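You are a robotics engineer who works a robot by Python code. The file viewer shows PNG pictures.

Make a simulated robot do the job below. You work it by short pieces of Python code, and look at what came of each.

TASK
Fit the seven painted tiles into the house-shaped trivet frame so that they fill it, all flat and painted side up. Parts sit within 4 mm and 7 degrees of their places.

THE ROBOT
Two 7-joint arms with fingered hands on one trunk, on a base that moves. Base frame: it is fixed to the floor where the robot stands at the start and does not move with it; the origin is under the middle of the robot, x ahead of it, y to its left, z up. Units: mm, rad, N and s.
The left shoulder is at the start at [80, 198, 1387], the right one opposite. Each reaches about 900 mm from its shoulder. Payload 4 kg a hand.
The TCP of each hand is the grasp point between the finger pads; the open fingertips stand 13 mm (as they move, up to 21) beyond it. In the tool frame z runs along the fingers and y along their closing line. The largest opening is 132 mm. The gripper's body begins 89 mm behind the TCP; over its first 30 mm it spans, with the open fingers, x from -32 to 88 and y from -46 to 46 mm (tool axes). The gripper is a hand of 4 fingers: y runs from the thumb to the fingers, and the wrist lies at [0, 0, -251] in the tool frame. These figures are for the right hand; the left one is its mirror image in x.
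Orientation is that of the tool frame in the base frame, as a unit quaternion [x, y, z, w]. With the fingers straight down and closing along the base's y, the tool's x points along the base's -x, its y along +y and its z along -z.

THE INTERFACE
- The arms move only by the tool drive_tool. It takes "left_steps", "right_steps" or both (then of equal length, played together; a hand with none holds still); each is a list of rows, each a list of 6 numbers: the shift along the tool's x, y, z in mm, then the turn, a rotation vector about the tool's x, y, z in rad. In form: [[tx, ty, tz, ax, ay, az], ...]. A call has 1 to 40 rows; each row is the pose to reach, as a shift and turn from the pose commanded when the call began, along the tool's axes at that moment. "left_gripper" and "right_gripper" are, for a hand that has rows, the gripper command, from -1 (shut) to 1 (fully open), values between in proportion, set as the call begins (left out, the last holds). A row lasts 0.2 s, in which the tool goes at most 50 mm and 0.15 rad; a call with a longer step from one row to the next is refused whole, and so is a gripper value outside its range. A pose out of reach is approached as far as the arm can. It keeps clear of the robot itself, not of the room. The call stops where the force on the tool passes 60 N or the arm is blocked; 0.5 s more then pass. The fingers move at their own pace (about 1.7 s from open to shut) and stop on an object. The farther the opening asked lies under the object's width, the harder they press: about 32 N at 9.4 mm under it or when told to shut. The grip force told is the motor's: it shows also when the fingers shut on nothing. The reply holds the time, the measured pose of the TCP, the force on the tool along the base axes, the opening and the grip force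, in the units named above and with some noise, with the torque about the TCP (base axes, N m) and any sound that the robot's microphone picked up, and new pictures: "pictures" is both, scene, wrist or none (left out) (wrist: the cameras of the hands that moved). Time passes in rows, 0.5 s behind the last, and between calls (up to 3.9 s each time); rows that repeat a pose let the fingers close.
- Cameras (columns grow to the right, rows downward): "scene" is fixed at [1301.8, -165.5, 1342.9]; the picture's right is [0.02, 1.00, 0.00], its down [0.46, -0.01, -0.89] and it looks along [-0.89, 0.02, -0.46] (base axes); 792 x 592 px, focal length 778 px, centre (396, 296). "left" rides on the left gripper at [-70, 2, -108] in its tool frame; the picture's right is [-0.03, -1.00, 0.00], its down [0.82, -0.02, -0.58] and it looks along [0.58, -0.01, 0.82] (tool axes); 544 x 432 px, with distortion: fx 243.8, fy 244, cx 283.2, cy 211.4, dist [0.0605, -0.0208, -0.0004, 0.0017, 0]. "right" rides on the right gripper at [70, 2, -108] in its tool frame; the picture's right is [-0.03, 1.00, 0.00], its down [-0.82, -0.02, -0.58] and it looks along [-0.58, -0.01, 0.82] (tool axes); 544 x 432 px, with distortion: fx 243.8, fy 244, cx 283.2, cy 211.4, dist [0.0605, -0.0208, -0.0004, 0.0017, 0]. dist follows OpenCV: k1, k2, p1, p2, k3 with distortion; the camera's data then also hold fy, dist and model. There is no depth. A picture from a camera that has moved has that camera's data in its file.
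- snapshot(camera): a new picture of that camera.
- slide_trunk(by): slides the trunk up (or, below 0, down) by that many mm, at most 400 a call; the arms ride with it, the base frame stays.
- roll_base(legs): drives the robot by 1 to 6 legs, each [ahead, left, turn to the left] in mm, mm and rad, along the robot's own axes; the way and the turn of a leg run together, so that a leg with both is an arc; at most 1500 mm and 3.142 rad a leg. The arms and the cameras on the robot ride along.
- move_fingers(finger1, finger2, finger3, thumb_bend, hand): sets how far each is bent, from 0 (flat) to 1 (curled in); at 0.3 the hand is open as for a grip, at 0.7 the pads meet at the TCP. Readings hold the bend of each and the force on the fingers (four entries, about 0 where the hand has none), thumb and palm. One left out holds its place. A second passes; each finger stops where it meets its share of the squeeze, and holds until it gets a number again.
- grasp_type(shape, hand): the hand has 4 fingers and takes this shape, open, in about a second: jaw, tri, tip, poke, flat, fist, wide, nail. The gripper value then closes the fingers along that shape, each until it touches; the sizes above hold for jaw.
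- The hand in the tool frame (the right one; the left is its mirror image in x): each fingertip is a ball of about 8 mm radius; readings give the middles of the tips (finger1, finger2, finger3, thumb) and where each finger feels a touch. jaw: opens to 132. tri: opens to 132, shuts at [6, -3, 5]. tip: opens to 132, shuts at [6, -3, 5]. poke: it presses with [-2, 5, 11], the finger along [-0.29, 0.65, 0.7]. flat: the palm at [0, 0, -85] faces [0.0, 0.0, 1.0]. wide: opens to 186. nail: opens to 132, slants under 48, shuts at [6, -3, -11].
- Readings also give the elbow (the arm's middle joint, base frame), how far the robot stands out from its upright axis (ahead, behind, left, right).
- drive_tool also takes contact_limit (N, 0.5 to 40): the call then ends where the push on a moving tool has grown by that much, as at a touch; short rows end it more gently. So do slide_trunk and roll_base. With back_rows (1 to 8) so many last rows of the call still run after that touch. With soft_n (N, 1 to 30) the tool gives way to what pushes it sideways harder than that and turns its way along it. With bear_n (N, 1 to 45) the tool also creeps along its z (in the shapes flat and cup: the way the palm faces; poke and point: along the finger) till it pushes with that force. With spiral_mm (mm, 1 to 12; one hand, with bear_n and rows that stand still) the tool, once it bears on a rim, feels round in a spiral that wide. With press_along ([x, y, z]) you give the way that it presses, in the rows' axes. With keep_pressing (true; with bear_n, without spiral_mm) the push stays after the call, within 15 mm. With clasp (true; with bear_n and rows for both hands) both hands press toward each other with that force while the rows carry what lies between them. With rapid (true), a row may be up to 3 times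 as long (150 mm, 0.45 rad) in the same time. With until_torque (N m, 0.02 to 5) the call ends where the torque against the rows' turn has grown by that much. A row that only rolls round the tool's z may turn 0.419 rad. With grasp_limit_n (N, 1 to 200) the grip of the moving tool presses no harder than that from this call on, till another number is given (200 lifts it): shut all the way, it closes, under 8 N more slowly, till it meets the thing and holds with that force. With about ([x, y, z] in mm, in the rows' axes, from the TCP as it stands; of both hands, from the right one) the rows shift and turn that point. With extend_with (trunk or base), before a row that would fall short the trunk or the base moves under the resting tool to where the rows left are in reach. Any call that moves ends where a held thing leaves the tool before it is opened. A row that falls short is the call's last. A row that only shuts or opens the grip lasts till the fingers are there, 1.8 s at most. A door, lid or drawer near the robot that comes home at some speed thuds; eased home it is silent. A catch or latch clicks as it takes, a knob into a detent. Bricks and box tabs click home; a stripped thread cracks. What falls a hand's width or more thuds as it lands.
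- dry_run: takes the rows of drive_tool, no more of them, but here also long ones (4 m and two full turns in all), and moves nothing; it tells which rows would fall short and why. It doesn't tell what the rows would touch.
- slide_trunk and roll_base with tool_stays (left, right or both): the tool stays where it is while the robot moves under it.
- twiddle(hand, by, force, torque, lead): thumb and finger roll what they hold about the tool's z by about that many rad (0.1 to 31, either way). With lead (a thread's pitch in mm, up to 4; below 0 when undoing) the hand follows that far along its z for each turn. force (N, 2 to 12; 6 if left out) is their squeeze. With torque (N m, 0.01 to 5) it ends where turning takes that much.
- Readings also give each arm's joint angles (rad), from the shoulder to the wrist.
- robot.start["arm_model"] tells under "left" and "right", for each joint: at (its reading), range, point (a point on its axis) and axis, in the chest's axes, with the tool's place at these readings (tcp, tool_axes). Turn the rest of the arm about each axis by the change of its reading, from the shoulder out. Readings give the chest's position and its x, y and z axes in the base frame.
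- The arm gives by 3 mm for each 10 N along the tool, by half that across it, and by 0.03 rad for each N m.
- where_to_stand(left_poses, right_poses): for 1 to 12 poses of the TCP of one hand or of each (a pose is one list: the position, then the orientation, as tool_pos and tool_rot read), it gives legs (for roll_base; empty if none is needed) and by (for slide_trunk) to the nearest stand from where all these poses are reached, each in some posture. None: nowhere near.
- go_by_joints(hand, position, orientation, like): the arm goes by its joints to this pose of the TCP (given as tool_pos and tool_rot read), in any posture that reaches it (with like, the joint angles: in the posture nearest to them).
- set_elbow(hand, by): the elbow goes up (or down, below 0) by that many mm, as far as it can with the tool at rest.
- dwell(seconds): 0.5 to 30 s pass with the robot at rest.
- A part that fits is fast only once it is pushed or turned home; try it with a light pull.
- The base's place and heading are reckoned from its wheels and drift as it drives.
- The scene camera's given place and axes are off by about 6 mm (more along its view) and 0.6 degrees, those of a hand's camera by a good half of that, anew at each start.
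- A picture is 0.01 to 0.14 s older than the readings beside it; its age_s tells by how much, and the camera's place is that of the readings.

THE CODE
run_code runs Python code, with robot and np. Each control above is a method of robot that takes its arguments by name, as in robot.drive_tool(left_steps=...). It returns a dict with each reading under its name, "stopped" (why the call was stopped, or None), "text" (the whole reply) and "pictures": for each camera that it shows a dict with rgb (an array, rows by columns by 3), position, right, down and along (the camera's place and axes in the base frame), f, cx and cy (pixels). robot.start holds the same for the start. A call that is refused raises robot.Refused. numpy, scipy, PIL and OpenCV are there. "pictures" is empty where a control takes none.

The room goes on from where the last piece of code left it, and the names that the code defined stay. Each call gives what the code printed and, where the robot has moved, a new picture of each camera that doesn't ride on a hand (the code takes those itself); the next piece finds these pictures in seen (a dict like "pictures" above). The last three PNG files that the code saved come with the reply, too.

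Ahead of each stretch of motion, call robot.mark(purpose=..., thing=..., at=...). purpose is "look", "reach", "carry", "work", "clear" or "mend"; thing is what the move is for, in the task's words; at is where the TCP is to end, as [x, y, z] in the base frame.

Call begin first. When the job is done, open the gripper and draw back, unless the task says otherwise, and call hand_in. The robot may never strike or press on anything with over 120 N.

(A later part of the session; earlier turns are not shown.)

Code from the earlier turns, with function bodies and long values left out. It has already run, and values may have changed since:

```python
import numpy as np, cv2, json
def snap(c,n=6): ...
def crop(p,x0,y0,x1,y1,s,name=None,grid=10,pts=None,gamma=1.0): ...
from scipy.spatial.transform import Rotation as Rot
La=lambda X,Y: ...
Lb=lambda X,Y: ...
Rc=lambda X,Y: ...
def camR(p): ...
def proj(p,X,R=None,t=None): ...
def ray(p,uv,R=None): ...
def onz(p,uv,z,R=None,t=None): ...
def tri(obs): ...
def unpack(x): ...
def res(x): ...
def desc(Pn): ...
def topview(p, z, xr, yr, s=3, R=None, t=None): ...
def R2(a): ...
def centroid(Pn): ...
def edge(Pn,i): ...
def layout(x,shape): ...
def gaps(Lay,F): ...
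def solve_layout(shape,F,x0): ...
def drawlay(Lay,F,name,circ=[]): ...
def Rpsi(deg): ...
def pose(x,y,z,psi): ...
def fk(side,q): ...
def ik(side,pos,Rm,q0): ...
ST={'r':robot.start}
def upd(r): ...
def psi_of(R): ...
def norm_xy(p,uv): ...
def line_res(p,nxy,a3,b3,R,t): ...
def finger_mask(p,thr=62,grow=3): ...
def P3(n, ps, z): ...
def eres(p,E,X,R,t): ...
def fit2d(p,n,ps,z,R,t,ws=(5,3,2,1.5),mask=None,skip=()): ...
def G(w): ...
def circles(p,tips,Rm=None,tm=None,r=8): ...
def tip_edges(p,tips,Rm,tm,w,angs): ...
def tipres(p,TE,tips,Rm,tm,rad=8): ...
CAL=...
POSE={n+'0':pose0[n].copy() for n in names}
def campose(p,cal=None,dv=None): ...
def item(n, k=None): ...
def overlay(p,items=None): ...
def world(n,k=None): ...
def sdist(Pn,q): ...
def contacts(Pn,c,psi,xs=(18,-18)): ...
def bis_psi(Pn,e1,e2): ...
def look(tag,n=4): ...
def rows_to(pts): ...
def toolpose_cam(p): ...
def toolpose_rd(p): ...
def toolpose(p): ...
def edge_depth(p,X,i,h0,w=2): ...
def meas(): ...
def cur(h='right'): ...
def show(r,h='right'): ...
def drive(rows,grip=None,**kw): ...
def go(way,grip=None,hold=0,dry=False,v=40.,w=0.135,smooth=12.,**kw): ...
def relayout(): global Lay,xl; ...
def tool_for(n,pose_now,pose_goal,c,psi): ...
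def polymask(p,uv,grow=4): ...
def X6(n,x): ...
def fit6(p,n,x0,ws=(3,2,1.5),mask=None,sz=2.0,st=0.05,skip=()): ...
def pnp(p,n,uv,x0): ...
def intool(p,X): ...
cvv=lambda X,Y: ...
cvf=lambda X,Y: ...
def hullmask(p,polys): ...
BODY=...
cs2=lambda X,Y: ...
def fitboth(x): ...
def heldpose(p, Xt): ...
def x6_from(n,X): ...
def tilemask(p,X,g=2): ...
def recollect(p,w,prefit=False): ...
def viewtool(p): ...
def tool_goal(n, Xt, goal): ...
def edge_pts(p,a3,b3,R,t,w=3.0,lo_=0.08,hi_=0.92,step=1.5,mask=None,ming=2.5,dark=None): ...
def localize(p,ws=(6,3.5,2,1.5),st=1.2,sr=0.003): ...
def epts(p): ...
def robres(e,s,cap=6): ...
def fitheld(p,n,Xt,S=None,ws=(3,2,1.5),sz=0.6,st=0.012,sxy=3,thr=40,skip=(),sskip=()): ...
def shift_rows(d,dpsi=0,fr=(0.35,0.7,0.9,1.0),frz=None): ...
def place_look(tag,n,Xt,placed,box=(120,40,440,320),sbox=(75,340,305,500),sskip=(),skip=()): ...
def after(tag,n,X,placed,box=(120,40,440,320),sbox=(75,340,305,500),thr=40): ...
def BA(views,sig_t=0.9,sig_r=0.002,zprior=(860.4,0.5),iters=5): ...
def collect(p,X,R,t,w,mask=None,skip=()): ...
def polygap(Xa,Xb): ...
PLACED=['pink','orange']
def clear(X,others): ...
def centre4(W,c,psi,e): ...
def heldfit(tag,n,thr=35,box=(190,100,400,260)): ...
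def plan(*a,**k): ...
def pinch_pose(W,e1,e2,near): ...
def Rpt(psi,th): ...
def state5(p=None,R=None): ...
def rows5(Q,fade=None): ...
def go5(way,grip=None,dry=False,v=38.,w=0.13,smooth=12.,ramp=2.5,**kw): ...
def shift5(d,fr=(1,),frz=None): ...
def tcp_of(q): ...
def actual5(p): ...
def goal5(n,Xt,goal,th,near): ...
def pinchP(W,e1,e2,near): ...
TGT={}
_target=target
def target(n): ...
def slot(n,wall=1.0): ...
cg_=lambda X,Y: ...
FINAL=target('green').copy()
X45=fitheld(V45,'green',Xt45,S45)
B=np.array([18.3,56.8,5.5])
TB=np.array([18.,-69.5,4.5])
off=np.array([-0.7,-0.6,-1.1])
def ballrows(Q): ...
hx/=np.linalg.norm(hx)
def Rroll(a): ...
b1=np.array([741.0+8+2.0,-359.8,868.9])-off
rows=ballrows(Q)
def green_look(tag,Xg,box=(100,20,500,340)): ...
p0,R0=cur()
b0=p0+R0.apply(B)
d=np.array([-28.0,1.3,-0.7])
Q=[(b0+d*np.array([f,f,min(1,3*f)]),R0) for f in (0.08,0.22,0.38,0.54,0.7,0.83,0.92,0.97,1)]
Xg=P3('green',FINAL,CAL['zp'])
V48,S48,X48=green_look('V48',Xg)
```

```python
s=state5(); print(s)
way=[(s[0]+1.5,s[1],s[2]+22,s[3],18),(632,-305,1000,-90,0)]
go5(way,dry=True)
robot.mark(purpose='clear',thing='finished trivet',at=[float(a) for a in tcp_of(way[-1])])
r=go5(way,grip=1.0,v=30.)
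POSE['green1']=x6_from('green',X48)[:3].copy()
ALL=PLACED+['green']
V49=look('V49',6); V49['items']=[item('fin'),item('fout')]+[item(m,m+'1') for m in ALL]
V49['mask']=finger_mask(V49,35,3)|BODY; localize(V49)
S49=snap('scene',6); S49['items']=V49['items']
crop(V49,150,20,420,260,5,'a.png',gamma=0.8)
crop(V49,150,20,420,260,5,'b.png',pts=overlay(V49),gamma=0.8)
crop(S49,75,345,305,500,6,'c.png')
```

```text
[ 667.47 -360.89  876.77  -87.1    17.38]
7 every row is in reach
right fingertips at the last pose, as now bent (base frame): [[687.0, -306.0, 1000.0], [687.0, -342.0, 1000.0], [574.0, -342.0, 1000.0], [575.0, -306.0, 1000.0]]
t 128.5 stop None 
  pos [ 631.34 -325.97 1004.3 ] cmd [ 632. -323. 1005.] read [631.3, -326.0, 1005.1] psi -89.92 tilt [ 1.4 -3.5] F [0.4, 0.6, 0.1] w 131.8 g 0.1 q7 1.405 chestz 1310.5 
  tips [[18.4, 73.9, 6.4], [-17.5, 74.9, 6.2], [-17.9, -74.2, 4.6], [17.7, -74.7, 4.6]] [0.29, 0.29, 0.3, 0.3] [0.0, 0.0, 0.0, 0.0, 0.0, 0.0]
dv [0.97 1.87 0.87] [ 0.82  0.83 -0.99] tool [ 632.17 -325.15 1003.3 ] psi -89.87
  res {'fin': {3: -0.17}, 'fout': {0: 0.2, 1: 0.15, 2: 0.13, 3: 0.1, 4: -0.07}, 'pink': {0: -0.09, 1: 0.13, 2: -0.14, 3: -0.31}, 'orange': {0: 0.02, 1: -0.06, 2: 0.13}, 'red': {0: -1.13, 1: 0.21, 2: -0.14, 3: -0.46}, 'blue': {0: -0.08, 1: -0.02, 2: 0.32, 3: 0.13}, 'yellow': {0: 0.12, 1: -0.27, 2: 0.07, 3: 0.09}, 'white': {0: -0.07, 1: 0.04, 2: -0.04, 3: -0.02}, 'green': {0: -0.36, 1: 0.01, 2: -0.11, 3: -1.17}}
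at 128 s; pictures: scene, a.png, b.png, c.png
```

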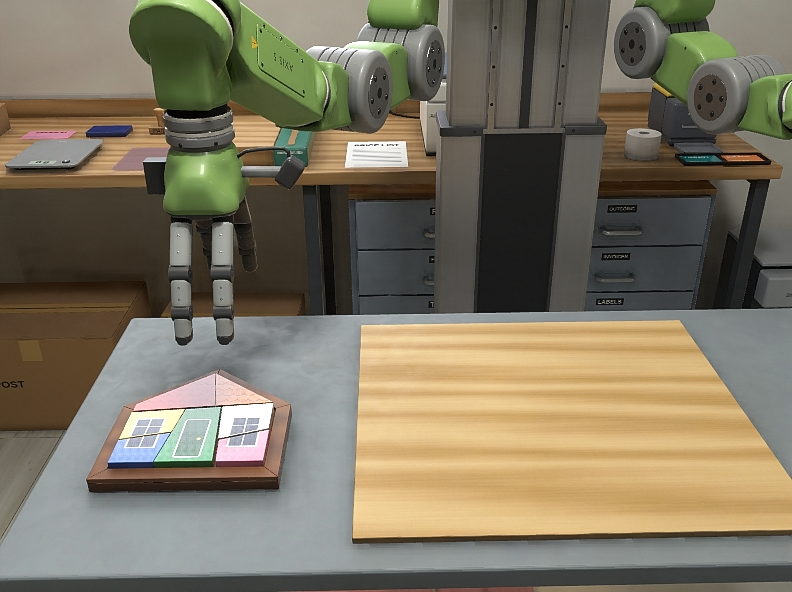

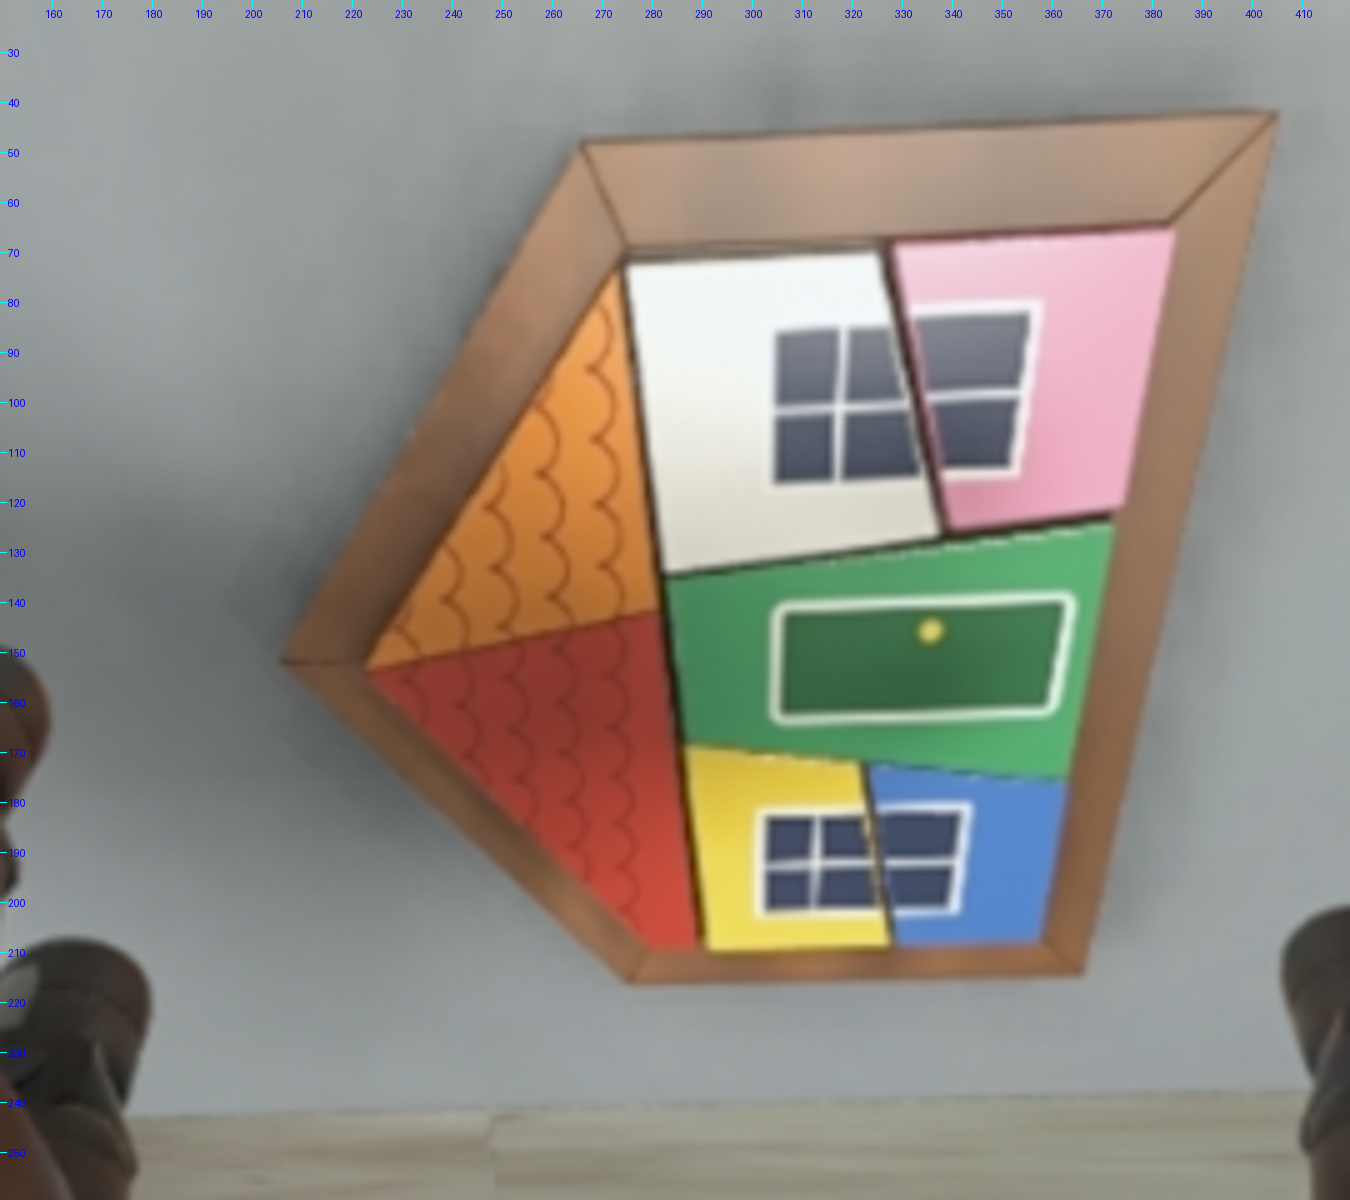

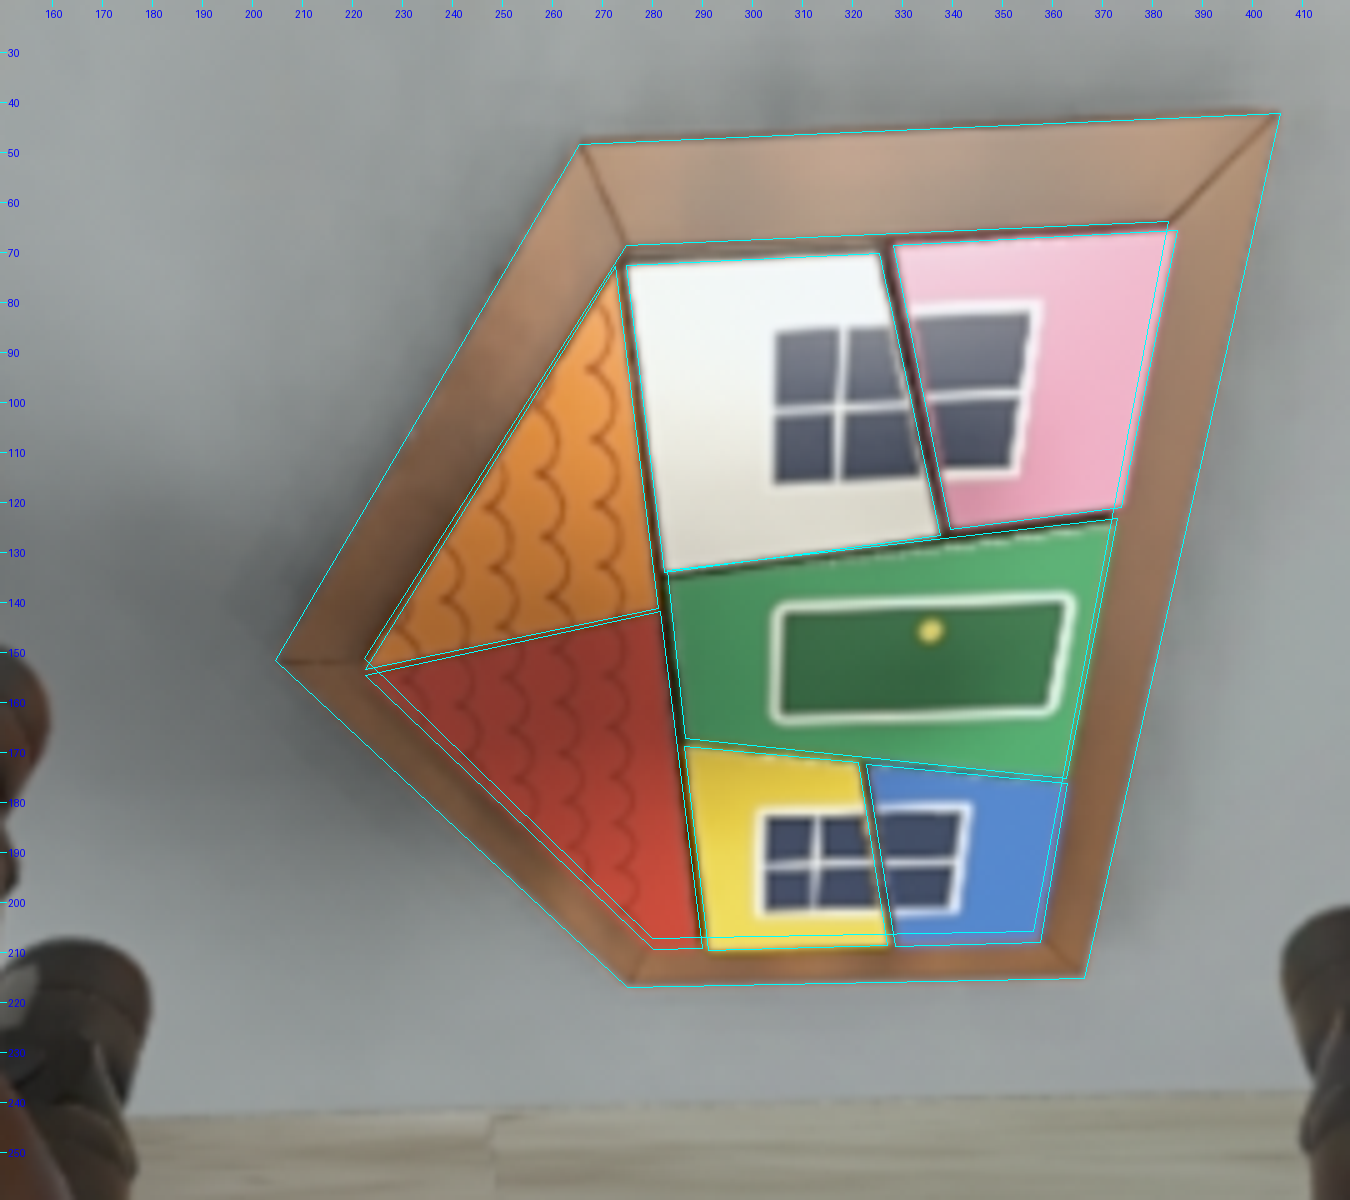

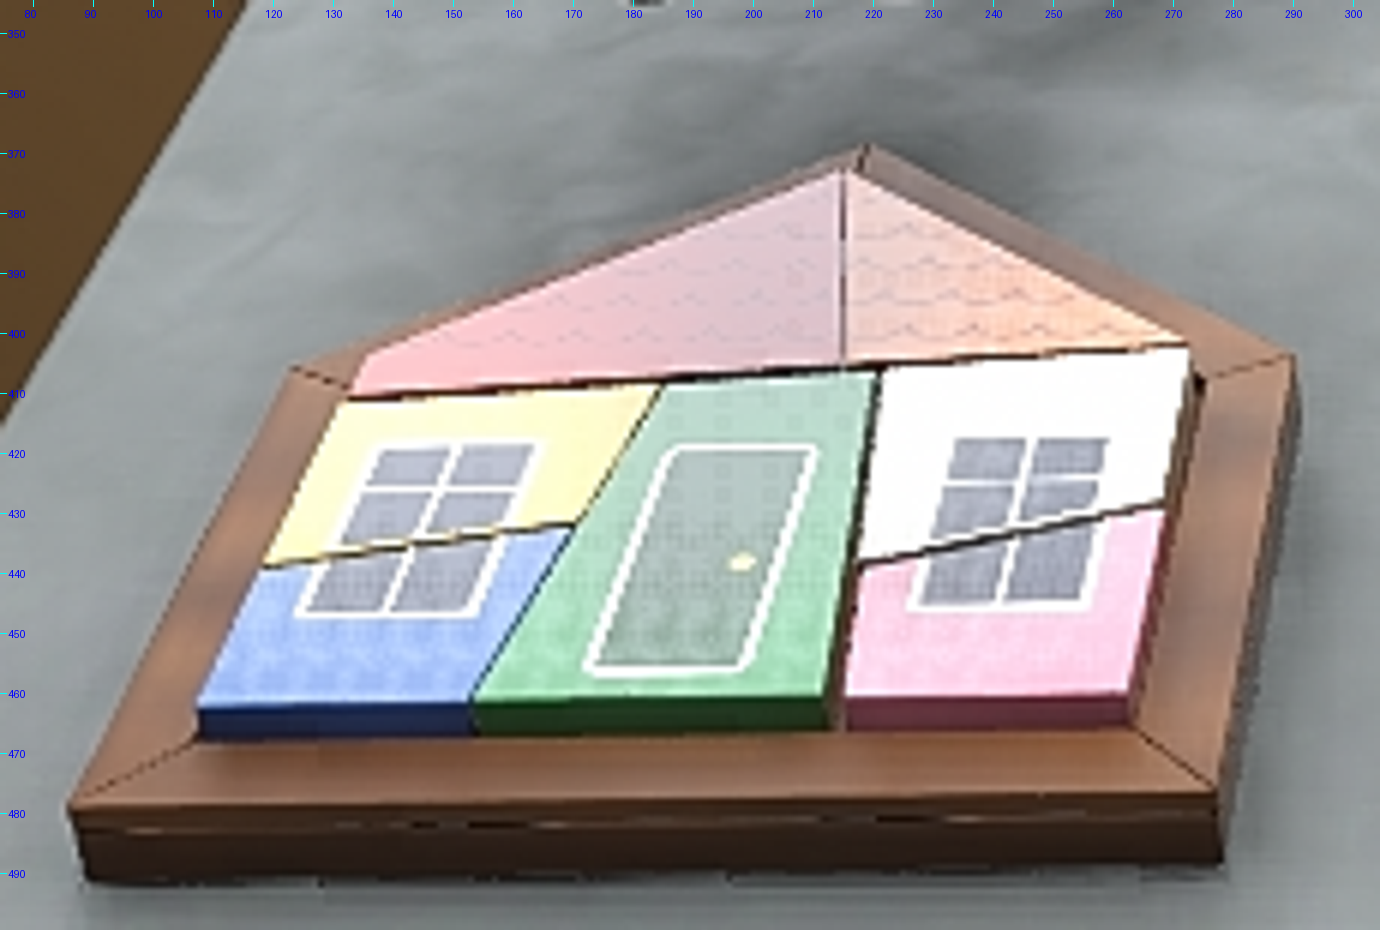

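```python
TGT.pop('green',None)
import io,contextlib
for n in ALL:
    ps,E,e=fit2d(V49,n,POSE[n+'1'],CAL['zp'],*campose(V49),ws=(2,1.5,1.2),mask=finger_mask(V49,25,2)*0>0)
    t=np.array(_target(n)); A=P3(n,ps,0)[:,:2]; T=P3(n,t,0)[:,:2]
    print(n,'offset',(A.mean(0)-T.mean(0)).round(1),'turn deg',round(float(np.degrees((ps[2]-t[2]+np.pi)%(2*np.pi)-np.pi)),1),'worst corner',np.linalg.norm(A-T,axis=1).max().round(1))
    POSE[n+'1']=ps
S49['items']=[item('fin'),item('fout')]+[item(m,m+'1') for m in ALL]
crop(S49,75,345,305,500,6,'c.png',pts=overlay(S49)[2:])
```

```text
pink offset [0.7 0.8] turn deg 0.2 worst corner 1.1
orange offset [-1.1  0. ] turn deg -0.1 worst corner 1.1
red offset [-1.5  0.9] turn deg 0.2 worst corner 1.9
blue offset [ 1.  -0.3] turn deg 0.5 worst corner 1.3
yellow offset [ 0.3 -0.3] turn deg 0.8 worst corner 0.8
white offset [-0.1 -0.6] turn deg 0.6 worst corner 1.0
green offset [ 0.2 -0.8] turn deg -0.4 worst corner 1.2
at 128 s; pictures: c.png
```

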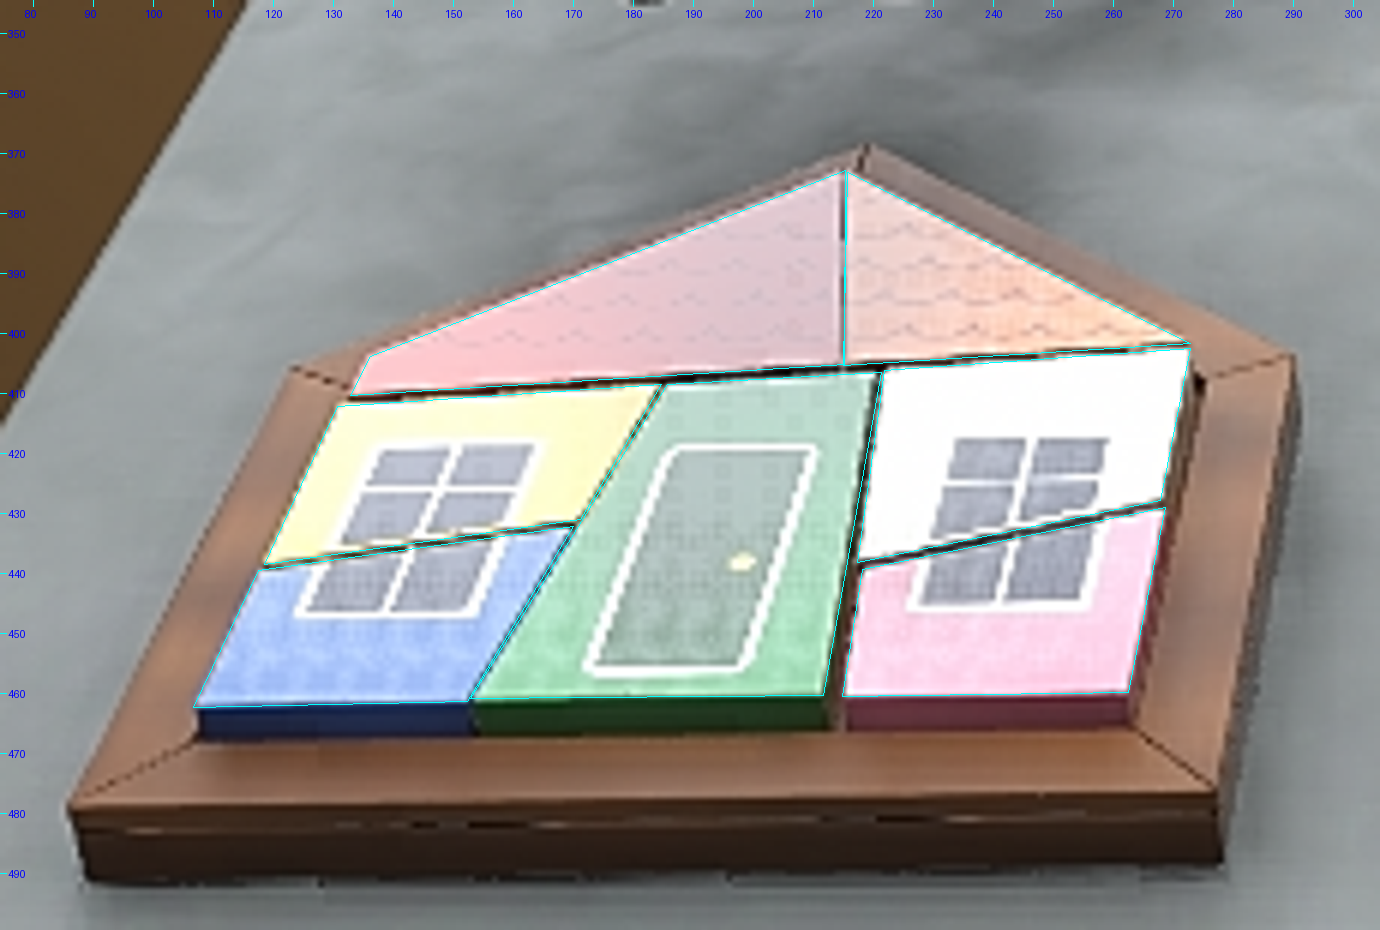

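Request:
hand_in()

```text
Handed in.
```

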